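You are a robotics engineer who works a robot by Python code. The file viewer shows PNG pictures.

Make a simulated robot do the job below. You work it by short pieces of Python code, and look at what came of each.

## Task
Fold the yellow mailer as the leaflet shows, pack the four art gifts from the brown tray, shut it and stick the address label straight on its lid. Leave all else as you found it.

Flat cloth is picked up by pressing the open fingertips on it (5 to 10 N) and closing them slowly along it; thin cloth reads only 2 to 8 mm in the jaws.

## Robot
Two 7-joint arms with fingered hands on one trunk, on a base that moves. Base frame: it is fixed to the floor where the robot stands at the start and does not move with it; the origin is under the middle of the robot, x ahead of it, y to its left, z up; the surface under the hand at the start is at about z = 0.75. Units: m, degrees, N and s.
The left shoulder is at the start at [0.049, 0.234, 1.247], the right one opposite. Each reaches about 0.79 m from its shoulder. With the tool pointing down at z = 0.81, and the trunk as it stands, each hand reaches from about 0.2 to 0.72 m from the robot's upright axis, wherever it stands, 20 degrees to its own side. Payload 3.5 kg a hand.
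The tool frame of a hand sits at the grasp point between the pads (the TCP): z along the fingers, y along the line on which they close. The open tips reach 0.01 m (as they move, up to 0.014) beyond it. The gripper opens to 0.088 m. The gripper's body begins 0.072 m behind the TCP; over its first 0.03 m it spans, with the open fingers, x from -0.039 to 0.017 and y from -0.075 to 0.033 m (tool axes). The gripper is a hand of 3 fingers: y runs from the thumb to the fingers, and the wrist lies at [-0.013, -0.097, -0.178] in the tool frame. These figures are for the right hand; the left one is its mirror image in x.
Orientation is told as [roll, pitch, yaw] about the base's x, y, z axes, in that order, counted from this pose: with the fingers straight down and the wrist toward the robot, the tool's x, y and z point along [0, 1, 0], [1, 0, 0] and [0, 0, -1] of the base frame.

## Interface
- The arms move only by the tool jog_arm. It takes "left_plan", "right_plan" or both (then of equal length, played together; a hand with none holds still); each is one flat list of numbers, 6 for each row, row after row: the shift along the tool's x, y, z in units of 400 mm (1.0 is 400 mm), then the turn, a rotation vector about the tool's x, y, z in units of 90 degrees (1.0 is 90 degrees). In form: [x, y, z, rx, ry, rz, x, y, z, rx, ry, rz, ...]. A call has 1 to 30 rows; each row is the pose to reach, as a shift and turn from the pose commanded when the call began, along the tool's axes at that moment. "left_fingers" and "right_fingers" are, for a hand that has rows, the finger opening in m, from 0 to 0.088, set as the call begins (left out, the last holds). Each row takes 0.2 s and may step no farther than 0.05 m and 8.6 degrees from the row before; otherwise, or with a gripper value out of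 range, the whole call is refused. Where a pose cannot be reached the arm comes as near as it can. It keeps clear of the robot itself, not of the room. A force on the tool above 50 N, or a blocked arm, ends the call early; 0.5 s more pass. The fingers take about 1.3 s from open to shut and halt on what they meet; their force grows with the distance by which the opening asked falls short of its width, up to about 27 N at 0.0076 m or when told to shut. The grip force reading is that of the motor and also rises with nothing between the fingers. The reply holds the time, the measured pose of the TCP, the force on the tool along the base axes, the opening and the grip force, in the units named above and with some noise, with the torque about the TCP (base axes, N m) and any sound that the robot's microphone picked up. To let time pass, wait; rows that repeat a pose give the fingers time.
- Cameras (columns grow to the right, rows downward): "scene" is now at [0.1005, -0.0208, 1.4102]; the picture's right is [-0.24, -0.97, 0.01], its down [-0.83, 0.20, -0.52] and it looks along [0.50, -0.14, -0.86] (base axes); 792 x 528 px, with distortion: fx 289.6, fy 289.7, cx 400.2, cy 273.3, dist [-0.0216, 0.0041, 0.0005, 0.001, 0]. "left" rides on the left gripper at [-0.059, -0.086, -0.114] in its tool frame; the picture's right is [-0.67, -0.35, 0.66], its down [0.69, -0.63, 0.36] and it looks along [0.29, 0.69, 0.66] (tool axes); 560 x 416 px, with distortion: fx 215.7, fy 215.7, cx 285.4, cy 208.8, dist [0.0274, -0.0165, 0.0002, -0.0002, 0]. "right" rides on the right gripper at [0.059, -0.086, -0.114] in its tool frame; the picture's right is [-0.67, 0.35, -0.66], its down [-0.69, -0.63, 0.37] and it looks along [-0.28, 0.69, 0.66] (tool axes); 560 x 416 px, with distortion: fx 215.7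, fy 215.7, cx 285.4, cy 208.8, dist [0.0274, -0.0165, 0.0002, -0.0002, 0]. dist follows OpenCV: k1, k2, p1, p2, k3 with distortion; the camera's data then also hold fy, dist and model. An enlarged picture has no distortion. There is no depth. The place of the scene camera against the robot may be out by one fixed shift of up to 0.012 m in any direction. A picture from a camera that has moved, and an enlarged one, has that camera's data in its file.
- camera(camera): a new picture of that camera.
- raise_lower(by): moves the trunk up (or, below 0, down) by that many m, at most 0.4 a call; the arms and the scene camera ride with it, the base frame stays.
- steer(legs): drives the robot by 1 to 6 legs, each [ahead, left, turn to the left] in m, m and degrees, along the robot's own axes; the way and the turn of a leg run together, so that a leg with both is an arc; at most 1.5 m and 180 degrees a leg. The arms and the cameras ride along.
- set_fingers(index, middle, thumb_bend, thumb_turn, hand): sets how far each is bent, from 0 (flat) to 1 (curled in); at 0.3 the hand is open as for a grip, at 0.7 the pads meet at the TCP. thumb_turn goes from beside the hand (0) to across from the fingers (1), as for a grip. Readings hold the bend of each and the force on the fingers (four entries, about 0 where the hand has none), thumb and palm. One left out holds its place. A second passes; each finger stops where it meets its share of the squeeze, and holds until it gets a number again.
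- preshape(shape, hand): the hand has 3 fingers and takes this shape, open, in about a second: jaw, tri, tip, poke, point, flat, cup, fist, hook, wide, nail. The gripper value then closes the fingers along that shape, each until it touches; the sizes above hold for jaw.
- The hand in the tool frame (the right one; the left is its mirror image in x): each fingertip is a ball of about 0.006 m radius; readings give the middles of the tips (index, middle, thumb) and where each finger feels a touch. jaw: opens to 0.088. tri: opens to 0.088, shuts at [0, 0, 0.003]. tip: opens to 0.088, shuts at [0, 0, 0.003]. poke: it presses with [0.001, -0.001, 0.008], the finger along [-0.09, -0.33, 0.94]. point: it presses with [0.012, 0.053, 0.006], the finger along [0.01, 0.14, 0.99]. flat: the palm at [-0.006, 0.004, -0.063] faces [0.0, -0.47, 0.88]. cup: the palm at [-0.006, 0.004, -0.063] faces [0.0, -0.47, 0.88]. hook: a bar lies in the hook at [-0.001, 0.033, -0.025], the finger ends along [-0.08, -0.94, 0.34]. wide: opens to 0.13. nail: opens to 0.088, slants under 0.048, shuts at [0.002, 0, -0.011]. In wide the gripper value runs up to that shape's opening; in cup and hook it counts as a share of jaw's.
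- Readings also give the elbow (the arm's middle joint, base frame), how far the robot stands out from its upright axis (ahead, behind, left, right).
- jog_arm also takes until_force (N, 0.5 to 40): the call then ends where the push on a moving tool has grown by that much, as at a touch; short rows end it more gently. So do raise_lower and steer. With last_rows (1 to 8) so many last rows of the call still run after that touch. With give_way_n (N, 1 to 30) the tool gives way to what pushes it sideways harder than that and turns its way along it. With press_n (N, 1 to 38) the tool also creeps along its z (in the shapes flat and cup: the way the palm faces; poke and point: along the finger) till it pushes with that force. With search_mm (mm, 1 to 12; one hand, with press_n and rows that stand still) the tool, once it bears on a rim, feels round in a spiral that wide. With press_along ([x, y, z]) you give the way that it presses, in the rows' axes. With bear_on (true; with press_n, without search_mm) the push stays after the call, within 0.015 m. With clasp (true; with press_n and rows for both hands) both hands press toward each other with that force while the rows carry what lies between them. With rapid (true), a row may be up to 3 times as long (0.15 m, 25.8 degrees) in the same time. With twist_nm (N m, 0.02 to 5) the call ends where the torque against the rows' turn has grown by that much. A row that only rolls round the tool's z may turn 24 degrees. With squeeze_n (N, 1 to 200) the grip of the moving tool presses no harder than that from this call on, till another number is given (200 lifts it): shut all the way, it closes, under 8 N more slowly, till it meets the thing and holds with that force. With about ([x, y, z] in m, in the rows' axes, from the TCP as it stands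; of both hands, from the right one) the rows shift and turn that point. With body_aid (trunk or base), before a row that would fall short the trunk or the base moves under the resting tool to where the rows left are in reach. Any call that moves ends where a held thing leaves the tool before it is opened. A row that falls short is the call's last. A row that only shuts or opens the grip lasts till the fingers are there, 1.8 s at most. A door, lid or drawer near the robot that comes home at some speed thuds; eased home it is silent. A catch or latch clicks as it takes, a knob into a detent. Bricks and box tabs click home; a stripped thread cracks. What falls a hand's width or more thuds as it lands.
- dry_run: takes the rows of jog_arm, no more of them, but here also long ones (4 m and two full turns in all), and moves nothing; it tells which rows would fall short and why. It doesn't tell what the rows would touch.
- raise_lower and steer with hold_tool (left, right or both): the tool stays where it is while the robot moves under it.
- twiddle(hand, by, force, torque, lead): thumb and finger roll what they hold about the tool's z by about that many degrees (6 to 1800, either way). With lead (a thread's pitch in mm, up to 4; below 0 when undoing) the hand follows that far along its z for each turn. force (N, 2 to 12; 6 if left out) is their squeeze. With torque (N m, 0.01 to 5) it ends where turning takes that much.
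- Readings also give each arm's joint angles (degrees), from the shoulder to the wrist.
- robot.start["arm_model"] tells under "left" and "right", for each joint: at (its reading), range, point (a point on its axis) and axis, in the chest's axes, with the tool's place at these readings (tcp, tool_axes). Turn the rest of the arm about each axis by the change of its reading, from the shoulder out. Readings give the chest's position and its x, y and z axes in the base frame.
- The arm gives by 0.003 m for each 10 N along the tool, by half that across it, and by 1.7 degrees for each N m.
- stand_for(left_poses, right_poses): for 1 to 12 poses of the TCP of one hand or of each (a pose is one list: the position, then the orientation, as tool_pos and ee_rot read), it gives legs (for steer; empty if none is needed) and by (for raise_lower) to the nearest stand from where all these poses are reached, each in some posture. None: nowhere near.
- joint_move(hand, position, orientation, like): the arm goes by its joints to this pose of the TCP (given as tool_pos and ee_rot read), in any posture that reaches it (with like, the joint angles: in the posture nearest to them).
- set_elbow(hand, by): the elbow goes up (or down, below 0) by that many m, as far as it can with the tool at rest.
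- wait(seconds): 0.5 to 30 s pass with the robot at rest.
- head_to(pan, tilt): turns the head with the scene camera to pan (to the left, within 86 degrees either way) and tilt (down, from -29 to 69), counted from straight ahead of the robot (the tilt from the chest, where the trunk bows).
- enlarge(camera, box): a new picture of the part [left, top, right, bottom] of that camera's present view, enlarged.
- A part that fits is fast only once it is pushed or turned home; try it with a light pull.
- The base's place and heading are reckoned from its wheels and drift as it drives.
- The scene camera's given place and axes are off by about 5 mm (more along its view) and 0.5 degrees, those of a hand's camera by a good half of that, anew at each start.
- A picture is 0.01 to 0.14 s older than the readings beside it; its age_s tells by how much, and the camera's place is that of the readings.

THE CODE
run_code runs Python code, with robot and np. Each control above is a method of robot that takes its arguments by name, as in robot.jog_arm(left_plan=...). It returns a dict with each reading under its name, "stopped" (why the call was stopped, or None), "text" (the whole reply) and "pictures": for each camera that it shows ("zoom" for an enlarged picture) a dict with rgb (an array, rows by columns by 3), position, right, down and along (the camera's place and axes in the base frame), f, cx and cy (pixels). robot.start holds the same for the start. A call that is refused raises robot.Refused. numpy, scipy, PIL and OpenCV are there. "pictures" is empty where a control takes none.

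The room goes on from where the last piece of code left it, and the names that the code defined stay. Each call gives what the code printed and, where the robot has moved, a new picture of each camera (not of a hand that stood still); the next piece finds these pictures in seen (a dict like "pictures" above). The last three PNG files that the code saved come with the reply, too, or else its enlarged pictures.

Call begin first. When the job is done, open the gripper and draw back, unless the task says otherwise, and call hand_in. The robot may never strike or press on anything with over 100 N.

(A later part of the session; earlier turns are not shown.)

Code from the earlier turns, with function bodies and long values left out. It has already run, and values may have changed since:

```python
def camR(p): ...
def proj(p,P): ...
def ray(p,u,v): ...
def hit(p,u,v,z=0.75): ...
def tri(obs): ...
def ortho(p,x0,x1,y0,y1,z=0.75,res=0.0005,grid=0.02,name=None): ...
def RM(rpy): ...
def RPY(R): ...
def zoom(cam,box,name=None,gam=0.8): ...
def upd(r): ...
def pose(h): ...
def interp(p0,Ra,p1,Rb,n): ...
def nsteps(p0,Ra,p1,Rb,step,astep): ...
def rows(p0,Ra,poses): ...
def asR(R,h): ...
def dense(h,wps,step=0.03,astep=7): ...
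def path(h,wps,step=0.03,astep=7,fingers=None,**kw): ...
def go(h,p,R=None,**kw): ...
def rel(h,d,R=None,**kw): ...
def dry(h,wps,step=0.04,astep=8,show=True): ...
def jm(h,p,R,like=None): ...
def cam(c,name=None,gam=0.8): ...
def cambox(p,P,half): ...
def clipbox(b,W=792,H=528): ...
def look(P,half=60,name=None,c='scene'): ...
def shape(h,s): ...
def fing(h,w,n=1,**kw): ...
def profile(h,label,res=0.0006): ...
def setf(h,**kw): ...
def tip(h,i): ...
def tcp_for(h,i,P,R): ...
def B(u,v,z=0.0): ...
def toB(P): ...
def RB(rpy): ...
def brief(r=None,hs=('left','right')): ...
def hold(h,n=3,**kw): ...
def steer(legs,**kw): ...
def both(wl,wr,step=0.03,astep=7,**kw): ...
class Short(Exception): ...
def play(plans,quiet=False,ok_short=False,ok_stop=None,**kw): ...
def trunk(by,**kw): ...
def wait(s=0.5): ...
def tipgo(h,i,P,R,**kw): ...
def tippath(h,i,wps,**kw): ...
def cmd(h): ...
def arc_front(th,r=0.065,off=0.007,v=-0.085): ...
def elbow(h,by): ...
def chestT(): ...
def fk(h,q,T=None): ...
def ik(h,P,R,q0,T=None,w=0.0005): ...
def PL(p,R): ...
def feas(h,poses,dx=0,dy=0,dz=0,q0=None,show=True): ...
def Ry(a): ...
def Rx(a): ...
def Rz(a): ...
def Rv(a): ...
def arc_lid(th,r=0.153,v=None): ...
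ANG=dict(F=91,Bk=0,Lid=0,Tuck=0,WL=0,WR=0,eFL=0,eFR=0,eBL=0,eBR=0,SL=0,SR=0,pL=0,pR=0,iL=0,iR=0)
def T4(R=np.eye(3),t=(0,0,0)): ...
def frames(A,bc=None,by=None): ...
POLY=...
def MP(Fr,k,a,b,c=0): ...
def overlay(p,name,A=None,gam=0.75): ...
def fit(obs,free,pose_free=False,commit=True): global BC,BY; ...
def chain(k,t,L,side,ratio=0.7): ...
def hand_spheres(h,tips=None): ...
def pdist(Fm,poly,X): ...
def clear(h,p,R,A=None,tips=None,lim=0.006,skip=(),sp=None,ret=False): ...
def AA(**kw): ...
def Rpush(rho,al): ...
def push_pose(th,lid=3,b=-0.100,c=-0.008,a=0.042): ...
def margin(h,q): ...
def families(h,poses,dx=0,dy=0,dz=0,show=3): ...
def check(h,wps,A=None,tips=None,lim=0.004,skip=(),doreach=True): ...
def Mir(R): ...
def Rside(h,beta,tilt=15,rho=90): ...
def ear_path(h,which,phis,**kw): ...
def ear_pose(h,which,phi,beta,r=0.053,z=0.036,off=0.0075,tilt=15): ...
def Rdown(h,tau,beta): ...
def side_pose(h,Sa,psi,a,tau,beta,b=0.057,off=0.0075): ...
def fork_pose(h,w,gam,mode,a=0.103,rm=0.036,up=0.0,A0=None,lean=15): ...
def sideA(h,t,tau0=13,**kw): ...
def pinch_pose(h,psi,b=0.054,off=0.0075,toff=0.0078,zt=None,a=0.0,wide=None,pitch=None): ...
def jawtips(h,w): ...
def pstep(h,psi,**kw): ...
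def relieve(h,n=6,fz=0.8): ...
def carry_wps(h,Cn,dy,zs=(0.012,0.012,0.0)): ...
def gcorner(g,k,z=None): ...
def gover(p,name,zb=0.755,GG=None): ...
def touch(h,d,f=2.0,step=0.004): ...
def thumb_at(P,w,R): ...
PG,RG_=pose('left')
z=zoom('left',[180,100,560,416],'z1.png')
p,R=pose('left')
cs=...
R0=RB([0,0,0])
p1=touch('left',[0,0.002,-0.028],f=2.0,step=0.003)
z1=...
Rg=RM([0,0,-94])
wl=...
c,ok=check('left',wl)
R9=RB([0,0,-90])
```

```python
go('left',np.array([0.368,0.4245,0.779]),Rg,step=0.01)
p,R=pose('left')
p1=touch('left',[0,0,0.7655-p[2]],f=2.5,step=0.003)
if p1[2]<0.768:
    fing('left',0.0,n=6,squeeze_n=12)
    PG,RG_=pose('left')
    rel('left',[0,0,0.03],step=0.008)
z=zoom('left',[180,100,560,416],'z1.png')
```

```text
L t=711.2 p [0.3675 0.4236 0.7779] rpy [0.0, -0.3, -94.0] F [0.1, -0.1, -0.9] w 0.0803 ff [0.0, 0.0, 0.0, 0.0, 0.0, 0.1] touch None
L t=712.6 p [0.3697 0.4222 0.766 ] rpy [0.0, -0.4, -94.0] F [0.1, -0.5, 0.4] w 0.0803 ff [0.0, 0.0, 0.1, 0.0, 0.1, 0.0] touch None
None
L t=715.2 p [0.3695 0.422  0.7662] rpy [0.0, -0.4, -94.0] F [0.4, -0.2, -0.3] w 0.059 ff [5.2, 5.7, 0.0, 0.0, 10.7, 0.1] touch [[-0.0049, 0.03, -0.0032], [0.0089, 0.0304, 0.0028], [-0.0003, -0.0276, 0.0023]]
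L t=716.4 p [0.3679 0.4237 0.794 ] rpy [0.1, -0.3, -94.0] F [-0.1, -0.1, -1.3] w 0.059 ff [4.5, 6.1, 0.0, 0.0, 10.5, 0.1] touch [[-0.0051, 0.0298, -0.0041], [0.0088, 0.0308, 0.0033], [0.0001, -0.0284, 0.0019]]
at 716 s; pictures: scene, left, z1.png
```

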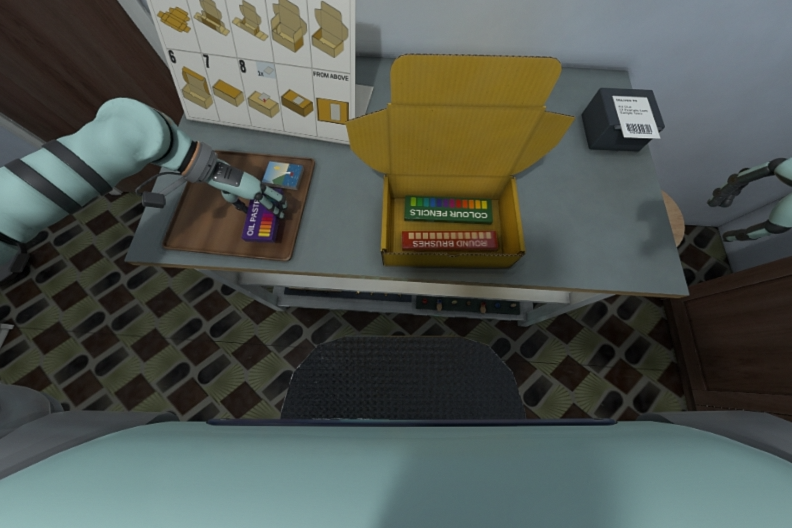

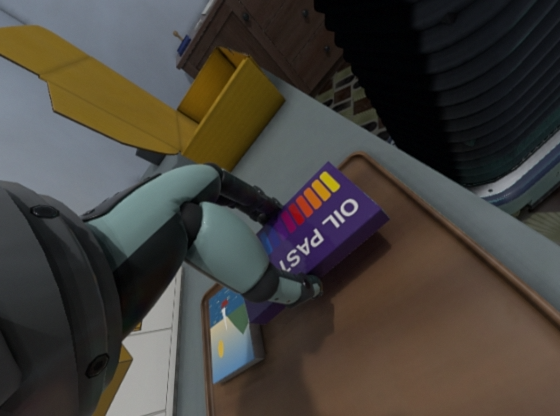

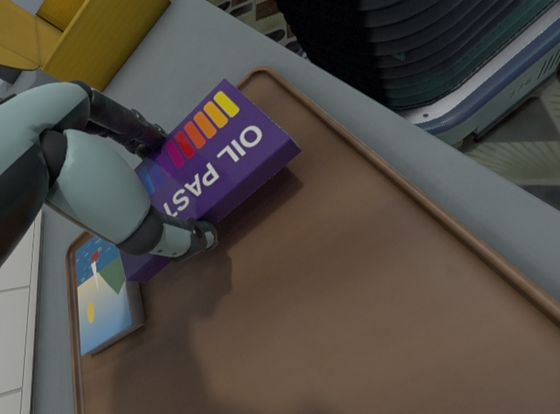

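```python
wl=[(np.array([0.36,0.41,0.86]),Rg),(np.array([0.34,0.30,0.87]),R9),(B(-0.003,-0.04,0.12),R9),(B(0.006,-0.042,0.08),R9),(B(0.006,-0.042,0.048),R9)]
c,ok=check('left',wl+[(B(0.006,-0.042,0.03),R9)],tips=jawtips('left',0.07))
if ok and not c:
    path('left',wl[:3],step=0.025,astep=5)
    path('left',wl[3:],step=0.012)
    Lb=cam('left','l0.png')
    p1=touch('left',[0,0,-0.022],f=2.0,step=0.003)
    print(toB(p1))
    z1=look(B(0,0,0.05),half=100,name='z1.png')
```

```text
check left {} every row is in reach
L t=721.2 p [0.3442 0.0178 0.8704] rpy [0.1, 0.1, -89.9] F [-0.2, -0.6, -0.9] w 0.0595 ff [3.1, 6.5, 0.0, 0.0, 9.3, 0.1] touch [[-0.0059, 0.0311, -0.0031], [0.0089, 0.0302, 0.0018], [-0.0002, -0.0268, 0.0033]]
L t=723.0 p [0.353  0.0188 0.799 ] rpy [0.1, 0.0, -89.9] F [-0.7, 0.2, -1.4] w 0.0609 ff [2.7, 6.7, 0.0, 0.1, 9.5, 0.1] touch [[-0.0042, 0.0305, -0.0024], [0.009, 0.0314, 0.0032], [0.0011, -0.0267, 0.0029]]
STOPPED: stopped in row 8 (left hand): the force on the tool changed by as much as was asked; the commanded pose now lies on the row's line, as far along as the tool got
L t=725.4 p [0.3527 0.0187 0.7781] rpy [0.2, -0.1, -89.9] F [0.6, 1.5, 0.7] w 0.0597 ff [4.2, 6.4, 0.0, 0.0, 10.0, 0.1] touch [[-0.0047, 0.0311, -0.0039], [0.0094, 0.0309, 0.0033], [0.0005, -0.027, 0.0032]]
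stopped in row 8 (left hand): the force on the tool changed by as much as was asked; the commanded pose now lies on the row's line, as far along as the tool got
[ 0.0057 -0.0403  0.0281]
at 725 s; pictures: scene, left, l0.png, z1.png
```

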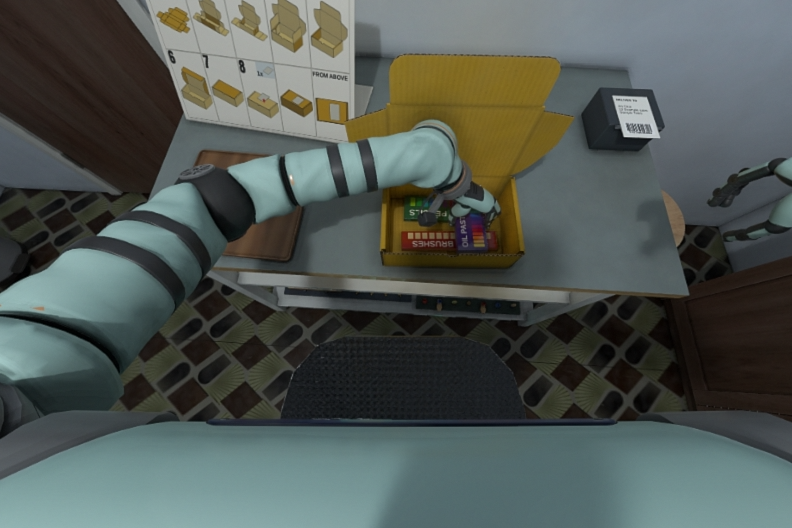

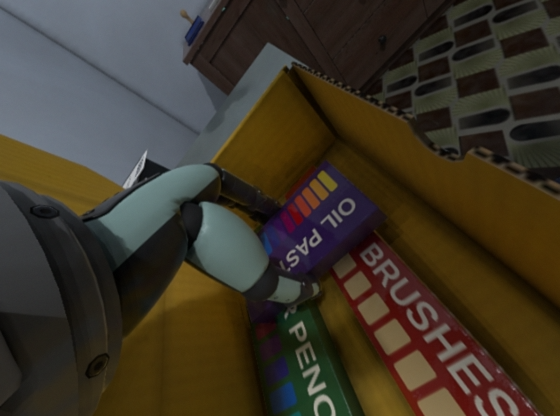

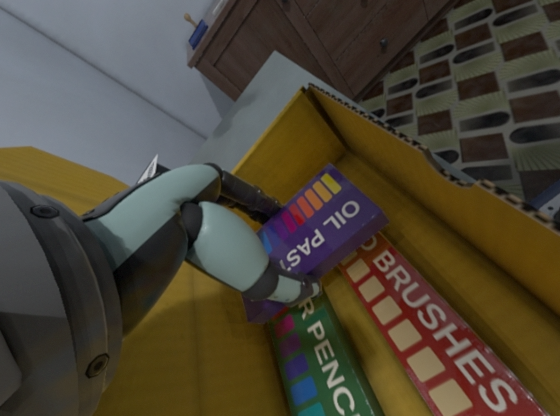

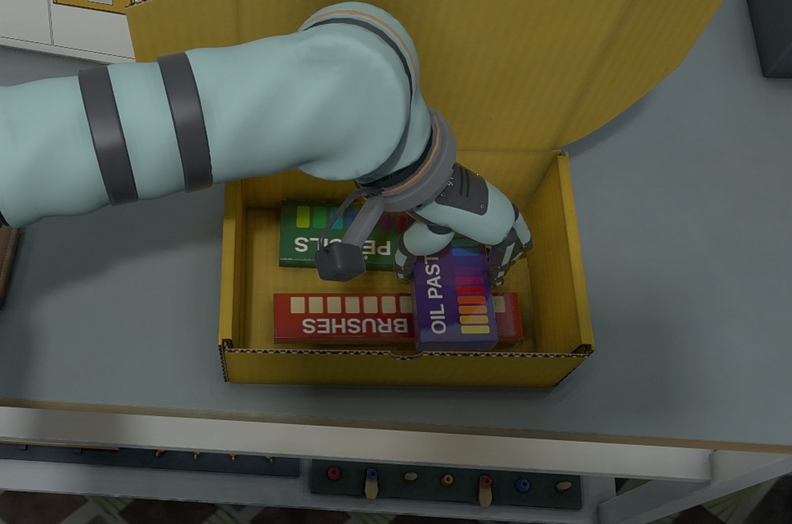

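```python
fing('left',0.072,n=3)
path('left',[(B(0.006,-0.041,0.06),R9)],step=0.008)
Rc=RM([0,0,-8])
wl=[(B(-0.003,-0.04,0.12),R9),(np.array([0.34,0.25,0.87]),RM([0,0,-60])),(np.array([0.40,0.37,0.85]),Rc),(np.array([0.483,0.408,0.81]),Rc),(np.array([0.483,0.408,0.783]),Rc)]
c,ok=check('left',wl)
if ok and not c:
    path('left',wl)
    fing('left',0.078,n=3,squeeze_n=10)
    L4=cam('left')
    ortho(L4,0.42,0.56,0.34,0.48,z=0.767,res=0.0003,grid=0.01,name='o2.png')
    z1=look(B(0,0,0.05),half=100,name='z1.png')
```

```text
L t=727.3 p [0.3528 0.0188 0.778 ] rpy [0.2, 0.0, -89.9] F [-1.0, 0.4, -0.5] w 0.0749 ff [0.0, 0.0, 0.1, 0.0, 0.1, 0.0] touch None
L t=728.7 p [0.354  0.018  0.8102] rpy [-0.1, 0.0, -90.1] F [0.3, -0.4, -0.4] w 0.0735 ff [0.0, 0.0, 0.0, 0.0, 0.0, 0.1] touch None
check left {} every row is in reach
L t=734.0 p [0.4829 0.4074 0.7823] rpy [-0.1, 0.0, -8.4] F [-0.7, -0.4, 1.3] w 0.0735 ff [0.1, 0.1, 0.1, 0.0, 0.1, 0.0] touch None
L t=734.9 p [0.483  0.4075 0.7826] rpy [0.0, -0.1, -8.4] F [-0.2, 0.1, -0.7] w 0.0791 ff [0.0, 0.0, 0.0, 0.0, 0.0, 0.0] touch None
at 735 s; pictures: scene, left, o2.png, z1.png
```

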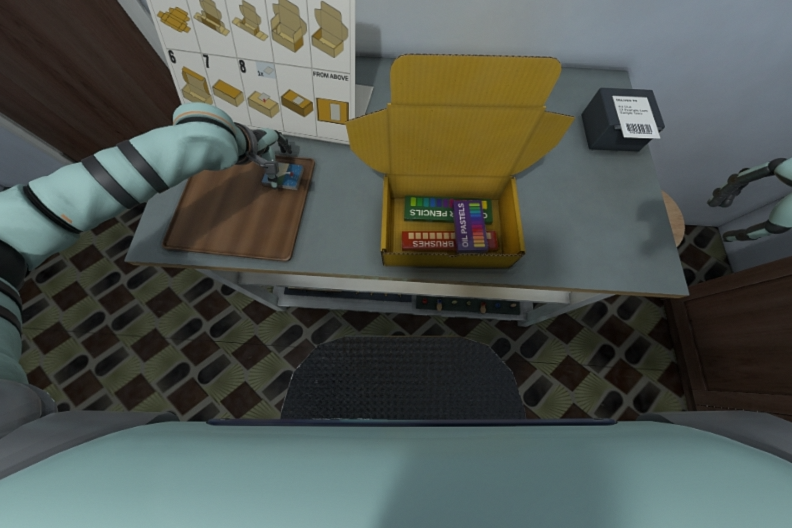

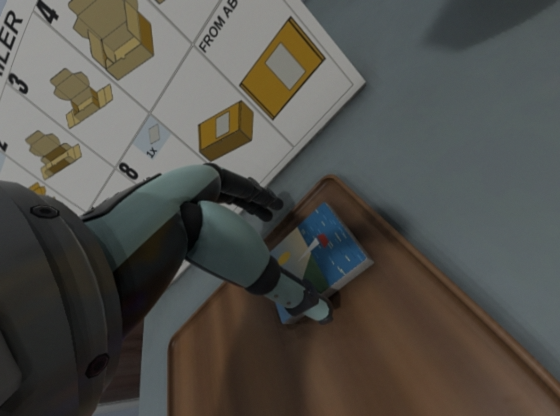

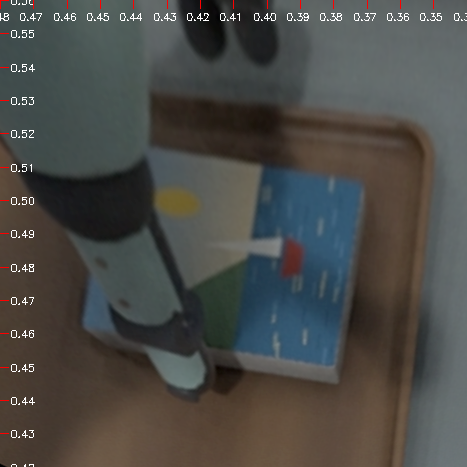

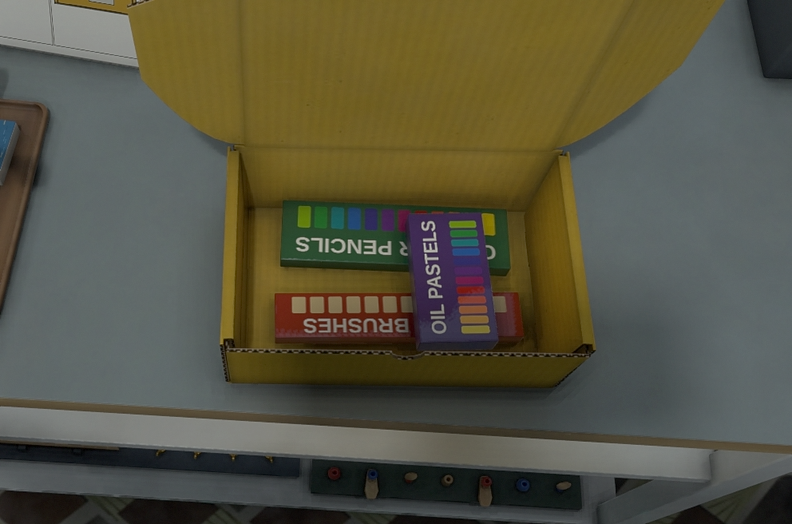

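```python
LFz=zoom('left',[220,5,350,130],'leaf.png')
go('left',np.array([0.4785,0.412,0.778]),Rc,step=0.01)
p,R=pose('left')
p1=touch('left',[0,0,0.765-p[2]],f=2.5,step=0.003)
if p1[2]<0.768:
    fing('left',0.0,n=6,squeeze_n=10)
    PG,RG_=pose('left')
    rel('left',[0,0,0.03],step=0.008)
z=zoom('left',[180,100,560,416],'z1.png')
```

```text
L t=735.7 p [0.4795 0.4123 0.7781] rpy [-0.1, -0.2, -7.7] F [-0.6, -0.6, -0.7] w 0.0791 ff [0.0, 0.0, 0.0, 0.1, 0.1, 0.0] touch None
L t=737.1 p [0.4781 0.411  0.7662] rpy [-0.1, -0.1, -7.7] F [0.0, -0.2, -0.3] w 0.0791 ff [0.0, 0.0, 0.0, 0.1, 0.1, 0.0] touch None
None
L t=739.4 p [0.4781 0.4109 0.7662] rpy [-0.1, -0.1, -7.7] F [0.6, -0.5, 0.0] w 0.051 ff [6.0, 3.4, 0.0, 0.0, 9.4, 0.0] touch [[-0.0047, 0.0263, 0.0027], [0.0088, 0.0256, 0.0025], [0.0004, -0.0293, 0.0026]]
L t=740.5 p [0.4782 0.4116 0.7931] rpy [-0.1, -0.2, -7.7] F [1.3, -0.8, -0.7] w 0.051 ff [5.9, 3.5, 0.0, 0.0, 9.4, 0.0] touch [[-0.005, 0.0265, 0.0023], [0.0094, 0.0256, 0.0035], [-0.0001, -0.0307, 0.0029]]
at 741 s; pictures: scene, left, leaf.png, z1.png
```

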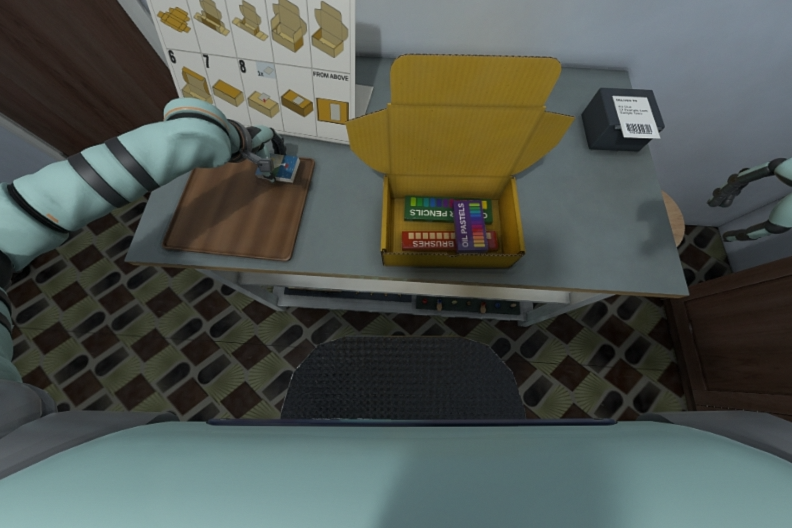

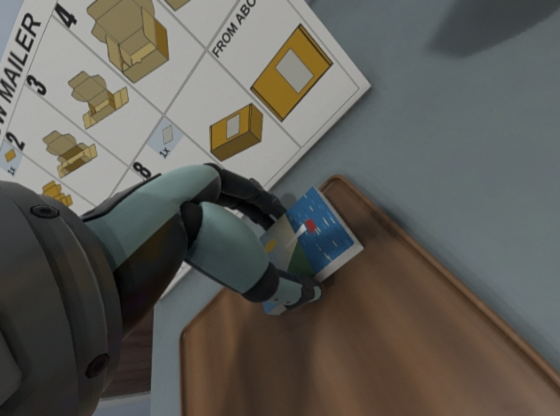

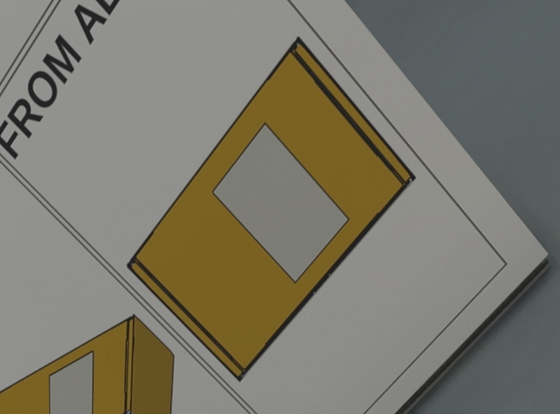

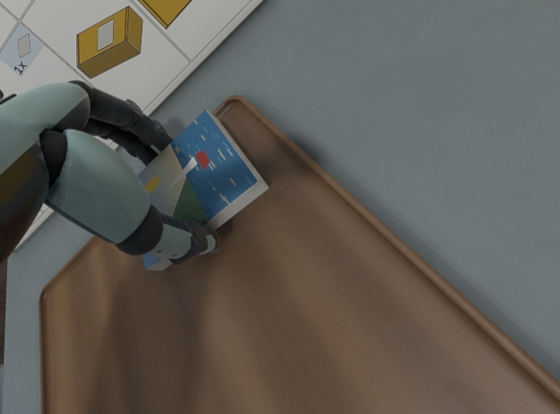

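```python
import cv2
H=cv2.getPerspectiveTransform(np.float32([(127,265),(299,38),(415,178),(240,381)]),np.float32([(0.080,0.1245),(0.080,-0.1245),(-0.080,-0.1245),(-0.080,0.1245)]))
print(cv2.perspectiveTransform(np.float32([[(212,191),(265,123),(349,219),(295,283)]]),H).round(4))
wl=[(np.array([0.44,0.40,0.85]),Rc),(np.array([0.35,0.33,0.87]),RM([0,0,-60])),(B(-0.003,0.05,0.12),R9),(B(0.005,0.040,0.08),R9),(B(0.005,0.040,0.048),R9)]
c,ok=check('left',wl+[(B(0.005,0.040,0.028),R9)],tips=jawtips('left',0.066))
if ok and not c:
    path('left',wl[:3],step=0.025,astep=5)
    path('left',wl[3:],step=0.012)
    p1=touch('left',[0,0,-0.024],f=2.0,step=0.003)
    print(toB(p1))
    z1=look(B(0,0,0.05),half=100,name='z1.png')
```

```text
[[[ 0.0588  0.018 ]
  [ 0.0585 -0.0571]
  [-0.0577 -0.0575]
  [-0.0579  0.0186]]]
check left {} every row is in reach
L t=745.7 p [0.3458 0.11   0.8724] rpy [-0.2, 0.1, -89.9] F [0.0, -0.2, -0.2] w 0.0509 ff [5.9, 3.6, 0.0, 0.0, 9.4, 0.0] touch [[-0.005, 0.0261, 0.0031], [0.0089, 0.0257, 0.0037], [-0.0002, -0.0301, 0.0032]]
L t=747.5 p [0.3504 0.0988 0.7971] rpy [-0.3, 0.0, -89.9] F [-1.0, 0.1, 0.0] w 0.0505 ff [6.1, 3.2, 0.0, 0.0, 9.3, 0.0] touch [[-0.0044, 0.0261, 0.0031], [0.0076, 0.0261, 0.0035], [-0.0006, -0.0302, 0.0028]]
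STOPPED: stopped in row 8 (left hand): the force on the tool changed by as much as was asked; the commanded pose now lies on the row's line, as far along as the tool got
L t=749.8 p [0.3507 0.0998 0.7778] rpy [-0.2, 0.0, -89.9] F [0.3, -0.4, 0.1] w 0.0501 ff [6.1, 3.0, 0.1, 0.0, 9.5, 0.1] touch [[-0.0049, 0.0262, 0.0025], [0.0075, 0.0263, 0.0041], [0.0001, -0.0298, 0.0025]]
stopped in row 8 (left hand): the force on the tool changed by as much as was asked; the commanded pose now lies on the row's line, as far along as the tool got
[0.0037 0.0408 0.0278]
at 750 s; pictures: scene, left, z1.png
```

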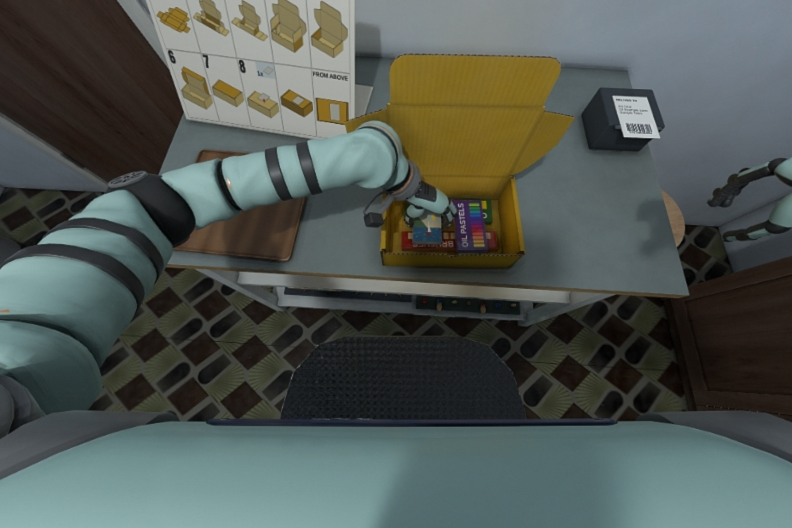

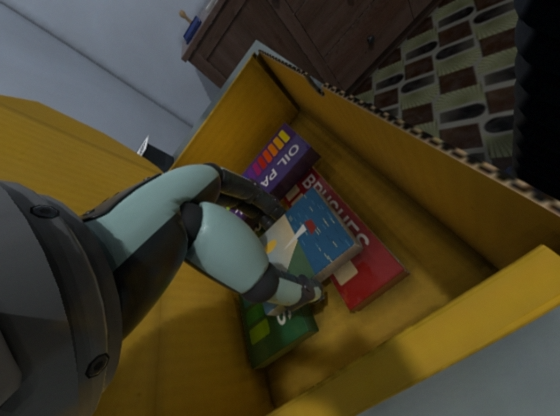

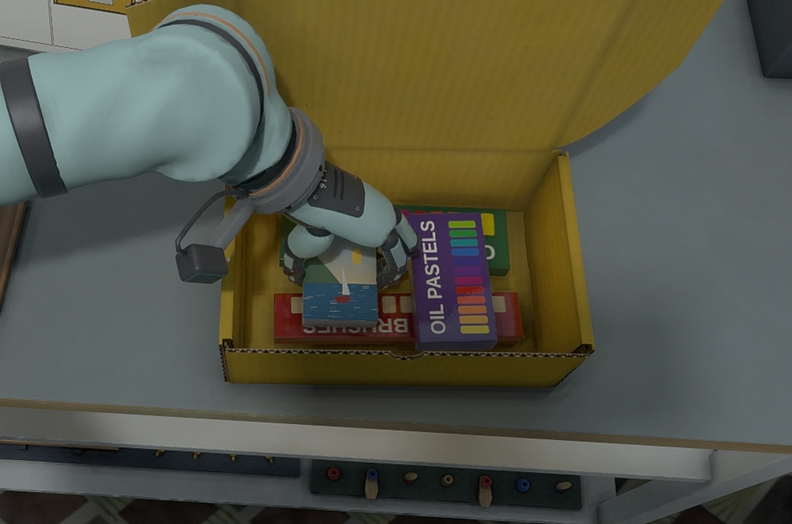

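```python
fing('left',0.064,n=3)
path('left',[(B(0.004,0.041,0.06),R9)],step=0.008)
wl=[(B(-0.005,0.05,0.12),R9),(np.array([0.34,0.30,0.87]),RM([0,0,-50])),(np.array([0.44,0.42,0.84]),RM([0,0,-8]))]
c,ok=check('left',wl)
if ok and not c:
    path('left',wl)
    z1=look(B(0,0,0.05),half=100,name='z1.png')
    cam('left','l.png')
```

```text
L t=751.3 p [0.3506 0.0998 0.7776] rpy [-0.2, 0.0, -89.9] F [-0.3, 0.5, 0.7] w 0.0629 ff [0.0, 0.3, 0.0, 0.0, 0.1, 0.0] touch None
L t=752.8 p [0.3515 0.0978 0.8083] rpy [-0.2, 0.0, -89.9] F [0.2, 0.5, 0.1] w 0.0632 ff [0.0, 0.1, 0.0, 0.1, 0.0, 0.0] touch None
check left {} every row is in reach
L t=757.0 p [0.4434 0.4197 0.8419] rpy [0.0, -0.1, -8.6] F [0.4, 0.5, -0.9] w 0.0632 ff [0.0, 0.0, 0.0, 0.1, 0.1, 0.0] touch None
at 757 s; pictures: scene, left, z1.png, l.png
```

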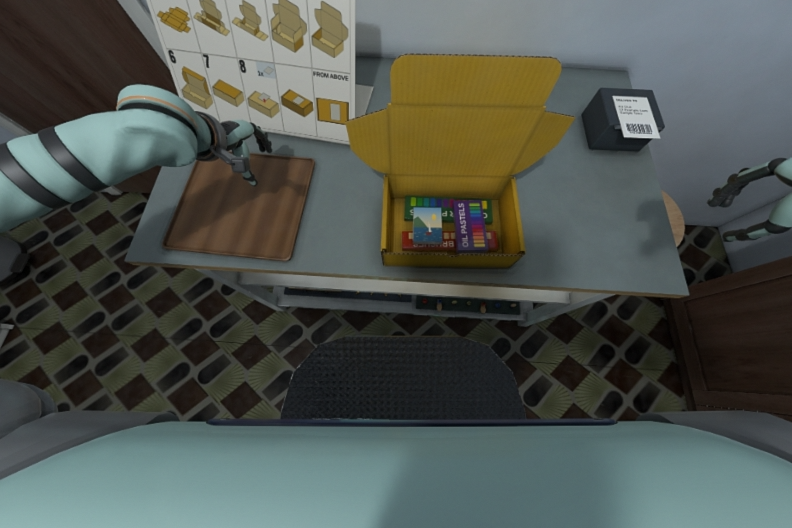

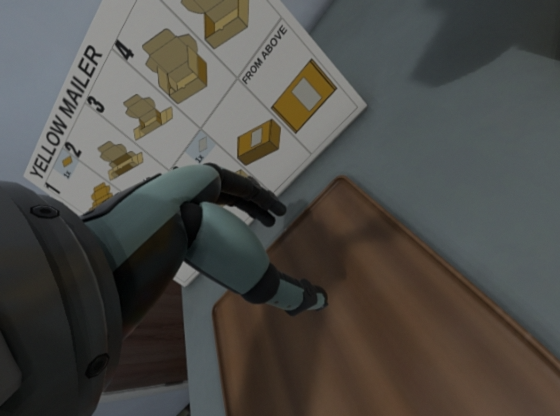

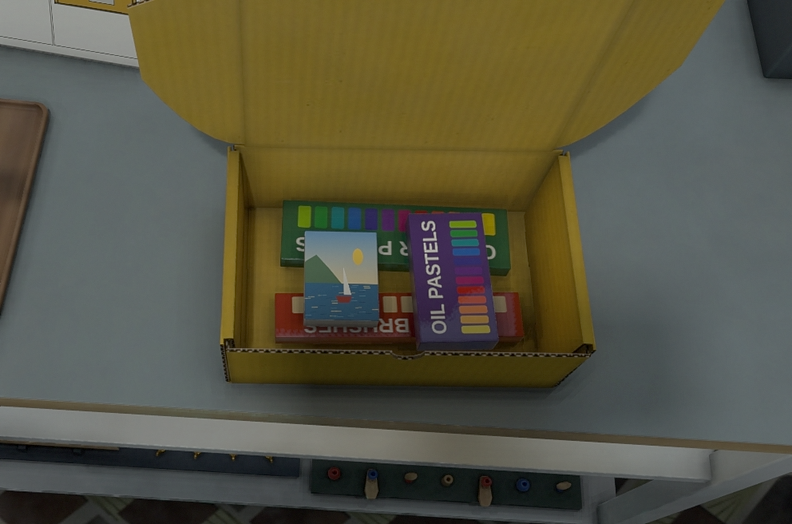

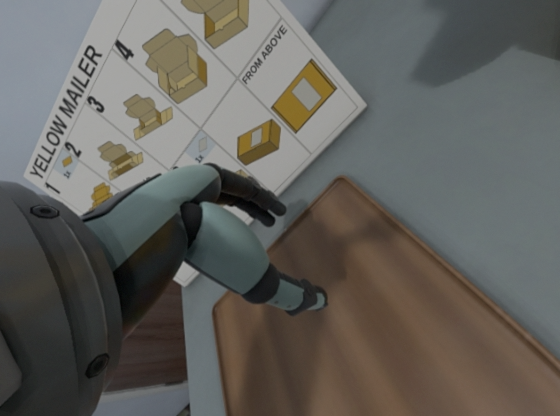

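```python
path('left',[(np.array([0.33,0.45,0.88]),RM([0,0,0])),(np.array([0.25,0.62,0.92]),RM([0,0,10]))])
r=robot.head_to(pan=25,tilt=45); upd(r)
cam('scene')
z=look(np.array([0.585,0.56,0.83]),half=42,name='a.png')
z=look(np.array([0.585,0.40,0.83]),half=42,name='b.png')
z=look(np.array([0.585,0.31,0.83]),half=42,name='c.png')
```

```text
L t=759.8 p [0.2474 0.6206 0.9192] rpy [-0.2, -0.4, 10.0] F [0.4, -0.1, 0.4] w 0.0632 ff [0.0, 0.0, 0.0, 0.0, 0.1, 0.1] touch None
at 761 s; pictures: scene, left, a.png, b.png, c.png
```

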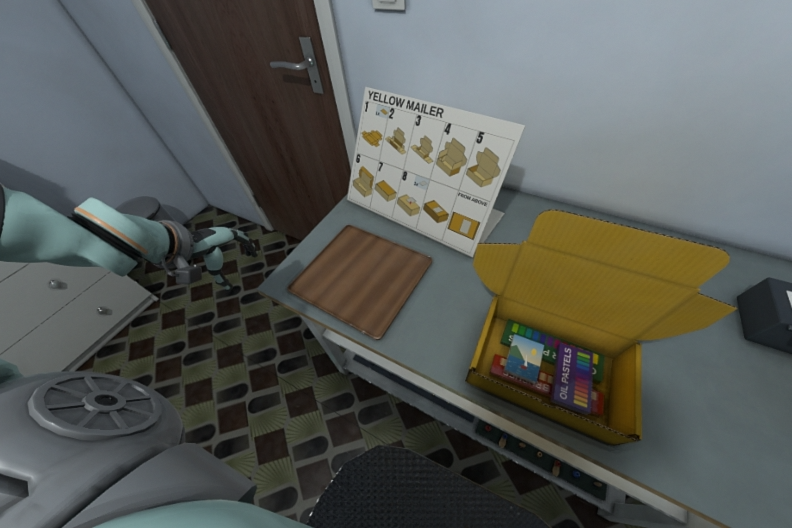

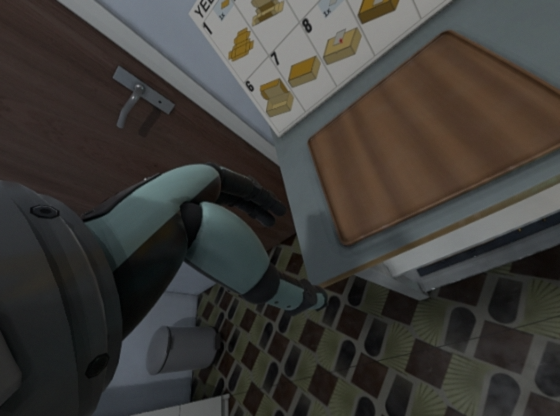

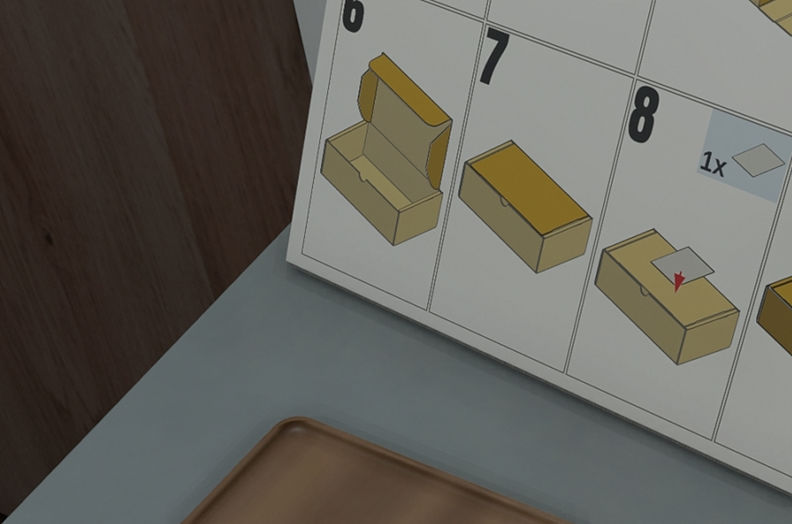

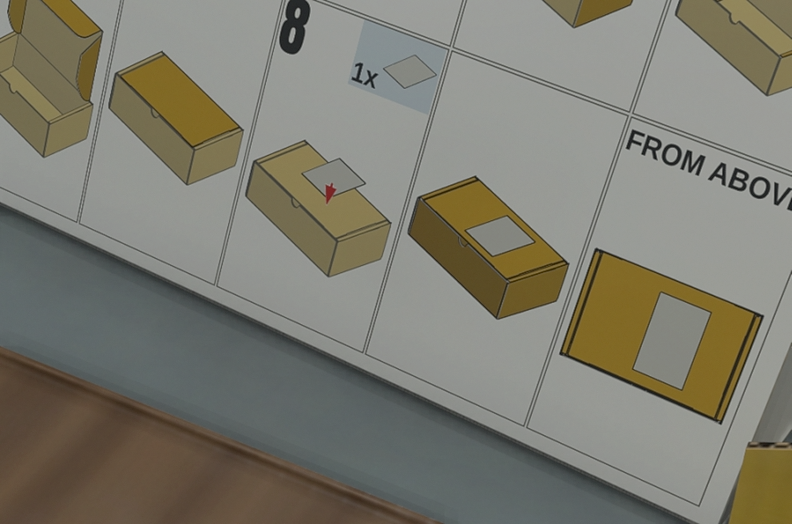

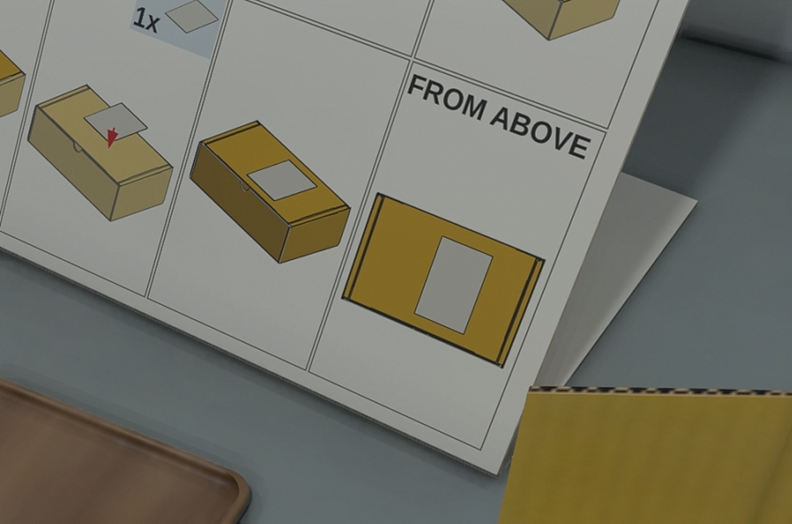

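```python
np.set_printoptions(precision=4,suppress=True,linewidth=150)
for k in ['base','F','Bk','Lid','Tuck','WL','WR','SL','pL','iL']: print(k,np.array(POLY[k]).tolist())
Fr=frames(ANG)
for k in ['F','Bk','Lid','Tuck','WL','WR','SL','pL','iL']:
    print(k,[toB(MP(Fr,k,*x)).round(4) for x in [(0,0,0),(0.1,0,0),(0,0.1,0),(0,0,0.1)]])
print(type(Fr['Lid']),Fr['Lid'])
import dis
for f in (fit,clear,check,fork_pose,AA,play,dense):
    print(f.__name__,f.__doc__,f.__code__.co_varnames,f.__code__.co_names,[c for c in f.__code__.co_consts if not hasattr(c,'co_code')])
```

```text
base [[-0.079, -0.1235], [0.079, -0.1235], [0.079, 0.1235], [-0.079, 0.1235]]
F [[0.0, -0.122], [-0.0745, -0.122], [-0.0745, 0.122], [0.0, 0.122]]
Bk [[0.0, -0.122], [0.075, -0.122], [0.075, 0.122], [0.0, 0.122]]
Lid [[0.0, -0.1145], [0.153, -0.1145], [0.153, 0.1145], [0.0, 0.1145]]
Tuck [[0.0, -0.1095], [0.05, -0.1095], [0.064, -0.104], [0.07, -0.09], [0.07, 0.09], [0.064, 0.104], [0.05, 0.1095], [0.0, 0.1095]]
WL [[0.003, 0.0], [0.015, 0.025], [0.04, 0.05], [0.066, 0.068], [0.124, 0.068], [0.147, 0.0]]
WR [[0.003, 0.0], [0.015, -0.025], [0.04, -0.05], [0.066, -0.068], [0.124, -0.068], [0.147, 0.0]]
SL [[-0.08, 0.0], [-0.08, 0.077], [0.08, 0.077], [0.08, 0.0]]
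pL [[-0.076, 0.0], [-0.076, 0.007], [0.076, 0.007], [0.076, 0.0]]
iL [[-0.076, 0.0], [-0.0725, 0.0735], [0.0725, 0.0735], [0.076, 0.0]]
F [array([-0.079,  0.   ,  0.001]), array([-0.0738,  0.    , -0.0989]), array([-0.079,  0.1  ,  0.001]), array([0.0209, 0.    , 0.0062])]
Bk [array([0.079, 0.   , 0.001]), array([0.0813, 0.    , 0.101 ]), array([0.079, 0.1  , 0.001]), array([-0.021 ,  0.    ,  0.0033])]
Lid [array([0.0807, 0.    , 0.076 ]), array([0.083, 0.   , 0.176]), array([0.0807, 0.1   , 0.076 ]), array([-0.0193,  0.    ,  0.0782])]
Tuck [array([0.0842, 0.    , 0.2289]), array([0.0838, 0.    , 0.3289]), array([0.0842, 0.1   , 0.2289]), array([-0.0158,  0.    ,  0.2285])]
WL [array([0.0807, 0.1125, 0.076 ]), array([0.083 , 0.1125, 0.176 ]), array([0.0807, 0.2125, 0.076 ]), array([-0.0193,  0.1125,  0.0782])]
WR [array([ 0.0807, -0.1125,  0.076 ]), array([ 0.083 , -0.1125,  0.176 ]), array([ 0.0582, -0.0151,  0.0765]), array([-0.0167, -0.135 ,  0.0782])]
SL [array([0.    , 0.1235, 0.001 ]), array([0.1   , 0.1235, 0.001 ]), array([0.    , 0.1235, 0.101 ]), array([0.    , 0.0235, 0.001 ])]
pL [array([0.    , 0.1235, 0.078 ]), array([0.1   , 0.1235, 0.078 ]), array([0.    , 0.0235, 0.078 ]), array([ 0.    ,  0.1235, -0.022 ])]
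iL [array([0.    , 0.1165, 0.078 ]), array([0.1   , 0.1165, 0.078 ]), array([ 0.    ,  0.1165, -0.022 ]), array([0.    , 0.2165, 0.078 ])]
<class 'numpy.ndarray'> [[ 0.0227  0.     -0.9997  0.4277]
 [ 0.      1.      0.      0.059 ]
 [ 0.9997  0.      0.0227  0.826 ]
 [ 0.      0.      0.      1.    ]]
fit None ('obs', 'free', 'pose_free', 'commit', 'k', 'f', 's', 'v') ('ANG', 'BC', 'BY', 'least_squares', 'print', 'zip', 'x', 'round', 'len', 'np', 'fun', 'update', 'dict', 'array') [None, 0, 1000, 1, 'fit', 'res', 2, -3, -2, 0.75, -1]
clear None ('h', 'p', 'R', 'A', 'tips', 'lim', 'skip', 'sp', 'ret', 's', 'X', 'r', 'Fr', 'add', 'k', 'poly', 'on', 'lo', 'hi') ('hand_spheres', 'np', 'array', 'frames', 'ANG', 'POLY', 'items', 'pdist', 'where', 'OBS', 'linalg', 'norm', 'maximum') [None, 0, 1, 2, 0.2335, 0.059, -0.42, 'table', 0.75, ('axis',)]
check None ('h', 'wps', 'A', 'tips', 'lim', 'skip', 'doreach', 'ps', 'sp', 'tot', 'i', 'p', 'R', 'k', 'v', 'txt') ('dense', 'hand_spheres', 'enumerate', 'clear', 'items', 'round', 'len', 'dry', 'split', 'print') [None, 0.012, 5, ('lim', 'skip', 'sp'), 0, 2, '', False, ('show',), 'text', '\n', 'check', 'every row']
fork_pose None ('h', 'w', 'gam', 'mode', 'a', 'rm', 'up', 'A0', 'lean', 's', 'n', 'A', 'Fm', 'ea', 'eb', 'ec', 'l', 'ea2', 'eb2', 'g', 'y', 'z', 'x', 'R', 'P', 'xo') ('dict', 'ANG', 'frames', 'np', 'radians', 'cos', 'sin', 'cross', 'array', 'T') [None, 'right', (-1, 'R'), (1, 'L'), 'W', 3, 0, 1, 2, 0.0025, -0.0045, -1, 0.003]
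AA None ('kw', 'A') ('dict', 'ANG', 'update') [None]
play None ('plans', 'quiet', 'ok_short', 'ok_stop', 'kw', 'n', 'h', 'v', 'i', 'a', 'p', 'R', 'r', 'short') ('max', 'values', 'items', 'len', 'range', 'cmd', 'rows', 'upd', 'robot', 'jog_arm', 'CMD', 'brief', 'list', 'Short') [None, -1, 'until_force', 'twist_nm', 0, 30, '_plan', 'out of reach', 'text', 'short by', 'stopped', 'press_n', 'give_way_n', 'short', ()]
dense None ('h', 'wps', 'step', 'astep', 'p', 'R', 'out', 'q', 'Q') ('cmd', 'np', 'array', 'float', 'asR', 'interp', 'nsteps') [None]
at 761 s; pictures: none, as the robot has not moved
```

```python
def inW(k,P,A):
    Fm=frames(A)[k]; return (Fm[:3,:3].T@(np.array(P)-Fm[:3,3]))
for h,k in (('left','WL'),('right','WR')):
  for mode in (1,-1):
    for w in (0,50,105):
        out=fork_pose(h,w,20,mode)
        p,R=out[0],out[1]
        A=AA(**{k:w})
        print(h,mode,w,'B',toB(p),'rpy',np.round(RPY(R)),[inW(k,p+R@np.array(t),A).round(3).tolist() for t in jawtips(h,0.036)], clear(h,p,R,A=A,tips=jawtips(h,0.036),lim=0.003))
print(len(out))
```

```text
left 1 0 B [0.0854 0.1501 0.1816] rpy [ -6. -14. -69.] [[0.109, 0.013, -0.006], [0.108, 0.018, -0.019], [0.098, 0.059, 0.006]] {'Lid:index1': 2, 'Lid:index2': 2, 'Lid:index3': 2, 'WL:index1': 1, 'WL:index2': 1, 'WL:index3': 0, 'WL:indextip': -1, 'WL:thumb2': 3, 'WL:thumb3': 1, 'WL:thumbtip': -1}
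left 1 50 B [0.0558 0.1385 0.1822] rpy [ -6. -13. -19.] [[0.109, 0.013, -0.006], [0.108, 0.018, -0.019], [0.098, 0.059, 0.006]] {'Lid:index1': 2, 'Lid:index2': 2, 'Lid:index3': 2, 'WL:index1': 1, 'WL:index2': 1, 'WL:index3': 0, 'WL:indextip': -1, 'WL:thumb2': 3, 'WL:thumb3': 1, 'WL:thumbtip': -1}
left 1 105 B [0.0462 0.105  0.1825] rpy [ -4. -13.  35.] [[0.109, 0.013, -0.006], [0.108, 0.018, -0.019], [0.098, 0.059, 0.006]] {'Lid:index1': 3, 'Lid:index2': 3, 'Lid:index3': 3, 'WL:index1': 1, 'WL:index2': 1, 'WL:index3': 0, 'WL:indextip': -1, 'WL:thumb2': 3, 'WL:thumb3': 1, 'WL:thumbtip': -1}
left -1 0 B [0.0789 0.1508 0.1815] rpy [   4.  -15. -110.] [[0.108, 0.017, 0.017], [0.109, 0.013, 0.004], [0.098, 0.06, -0.004]] {'Lid:middle1': 3, 'Lid:middle2': 2, 'Lid:middle3': 2, 'WL:middle1': 0, 'WL:middle2': -1, 'WL:middle3': -2, 'WL:middletip': -3, 'WL:thumb2': 1, 'WL:thumb3': -2, 'WL:thumbtip': -3}
left -1 50 B [0.0511 0.1339 0.1822] rpy [  4. -13. -60.] [[0.108, 0.017, 0.017], [0.109, 0.013, 0.004], [0.098, 0.06, -0.004]] {'WL:middle1': 0, 'WL:middle2': -1, 'WL:middle3': -2, 'WL:middletip': -3, 'WL:thumb2': 1, 'WL:thumb3': -2, 'WL:thumbtip': -3}
left -1 105 B [0.0472 0.0985 0.1823] rpy [  5. -13.  -6.] [[0.108, 0.017, 0.017], [0.109, 0.013, 0.004], [0.098, 0.06, -0.004]] {'Lid:index1': -2, 'Lid:index2': -2, 'Lid:index3': -2, 'Lid:middle1': -1, 'Lid:middle2': -1, 'Lid:middle3': -1, 'Tuck:index1': 3, 'Tuck:index2': 3, 'Tuck:middle1': 2, 'Tuck:middle2': 2, 'WL:middle1': 0, 'WL:middle2': -1, 'WL:middle3': -2, 'WL:middletip': -3, 'WL:thumb2': 1, 'WL:thumb3': -2, 'WL:thumbtip': -3}
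right 1 0 B [ 0.0854 -0.1501  0.1816] rpy [  6. -14.  69.] [[0.109, -0.013, -0.006], [0.108, -0.018, -0.019], [0.098, -0.059, 0.006]] {'Lid:index1': 2, 'Lid:index2': 2, 'Lid:index3': 2, 'WR:index1': 1, 'WR:index2': 1, 'WR:index3': 0, 'WR:indextip': -1, 'WR:thumb2': 3, 'WR:thumb3': 1, 'WR:thumbtip': -1}
right 1 50 B [ 0.0558 -0.1385  0.1822] rpy [  6. -13.  19.] [[0.109, -0.013, -0.006], [0.108, -0.018, -0.019], [0.098, -0.059, 0.006]] {'Lid:index1': 2, 'Lid:index2': 2, 'Lid:index3': 2, 'WR:index1': 1, 'WR:index2': 1, 'WR:index3': 0, 'WR:indextip': -1, 'WR:thumb2': 3, 'WR:thumb3': 1, 'WR:thumbtip': -1}
right 1 105 B [ 0.0462 -0.105   0.1825] rpy [  4. -13. -35.] [[0.109, -0.013, -0.006], [0.108, -0.018, -0.019], [0.098, -0.059, 0.006]] {'Lid:index1': 3, 'Lid:index2': 3, 'Lid:index3': 3, 'WR:index1': 1, 'WR:index2': 1, 'WR:index3': 0, 'WR:indextip': -1, 'WR:thumb2': 3, 'WR:thumb3': 1, 'WR:thumbtip': -1}
right -1 0 B [ 0.0789 -0.1508  0.1815] rpy [ -4. -15. 110.] [[0.108, -0.017, 0.017], [0.109, -0.013, 0.004], [0.098, -0.06, -0.004]] {'Lid:middle1': 3, 'Lid:middle2': 2, 'Lid:middle3': 2, 'WR:middle1': 0, 'WR:middle2': -1, 'WR:middle3': -2, 'WR:middletip': -3, 'WR:thumb2': 1, 'WR:thumb3': -2, 'WR:thumbtip': -3}
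right -1 50 B [ 0.0511 -0.1339  0.1822] rpy [ -4. -13.  60.] [[0.108, -0.017, 0.017], [0.109, -0.013, 0.004], [0.098, -0.06, -0.004]] {'WR:middle1': 0, 'WR:middle2': -1, 'WR:middle3': -2, 'WR:middletip': -3, 'WR:thumb2': 1, 'WR:thumb3': -2, 'WR:thumbtip': -3}
right -1 105 B [ 0.0472 -0.0985  0.1823] rpy [ -5. -13.   6.] [[0.108, -0.017, 0.017], [0.109, -0.013, 0.004], [0.098, -0.06, -0.004]] {'Lid:index1': -2, 'Lid:index2': -2, 'Lid:index3': -2, 'Lid:middle1': -1, 'Lid:middle2': -1, 'Lid:middle3': -1, 'Tuck:index1': 3, 'Tuck:index2': 3, 'Tuck:middle1': 2, 'Tuck:middle2': 2, 'WR:middle1': 0, 'WR:middle2': -1, 'WR:middle3': -2, 'WR:middletip': -3, 'WR:thumb2': 1, 'WR:thumb3': -2, 'WR:thumbtip': -3}
3
at 761 s; pictures: none, as the robot has not moved
```

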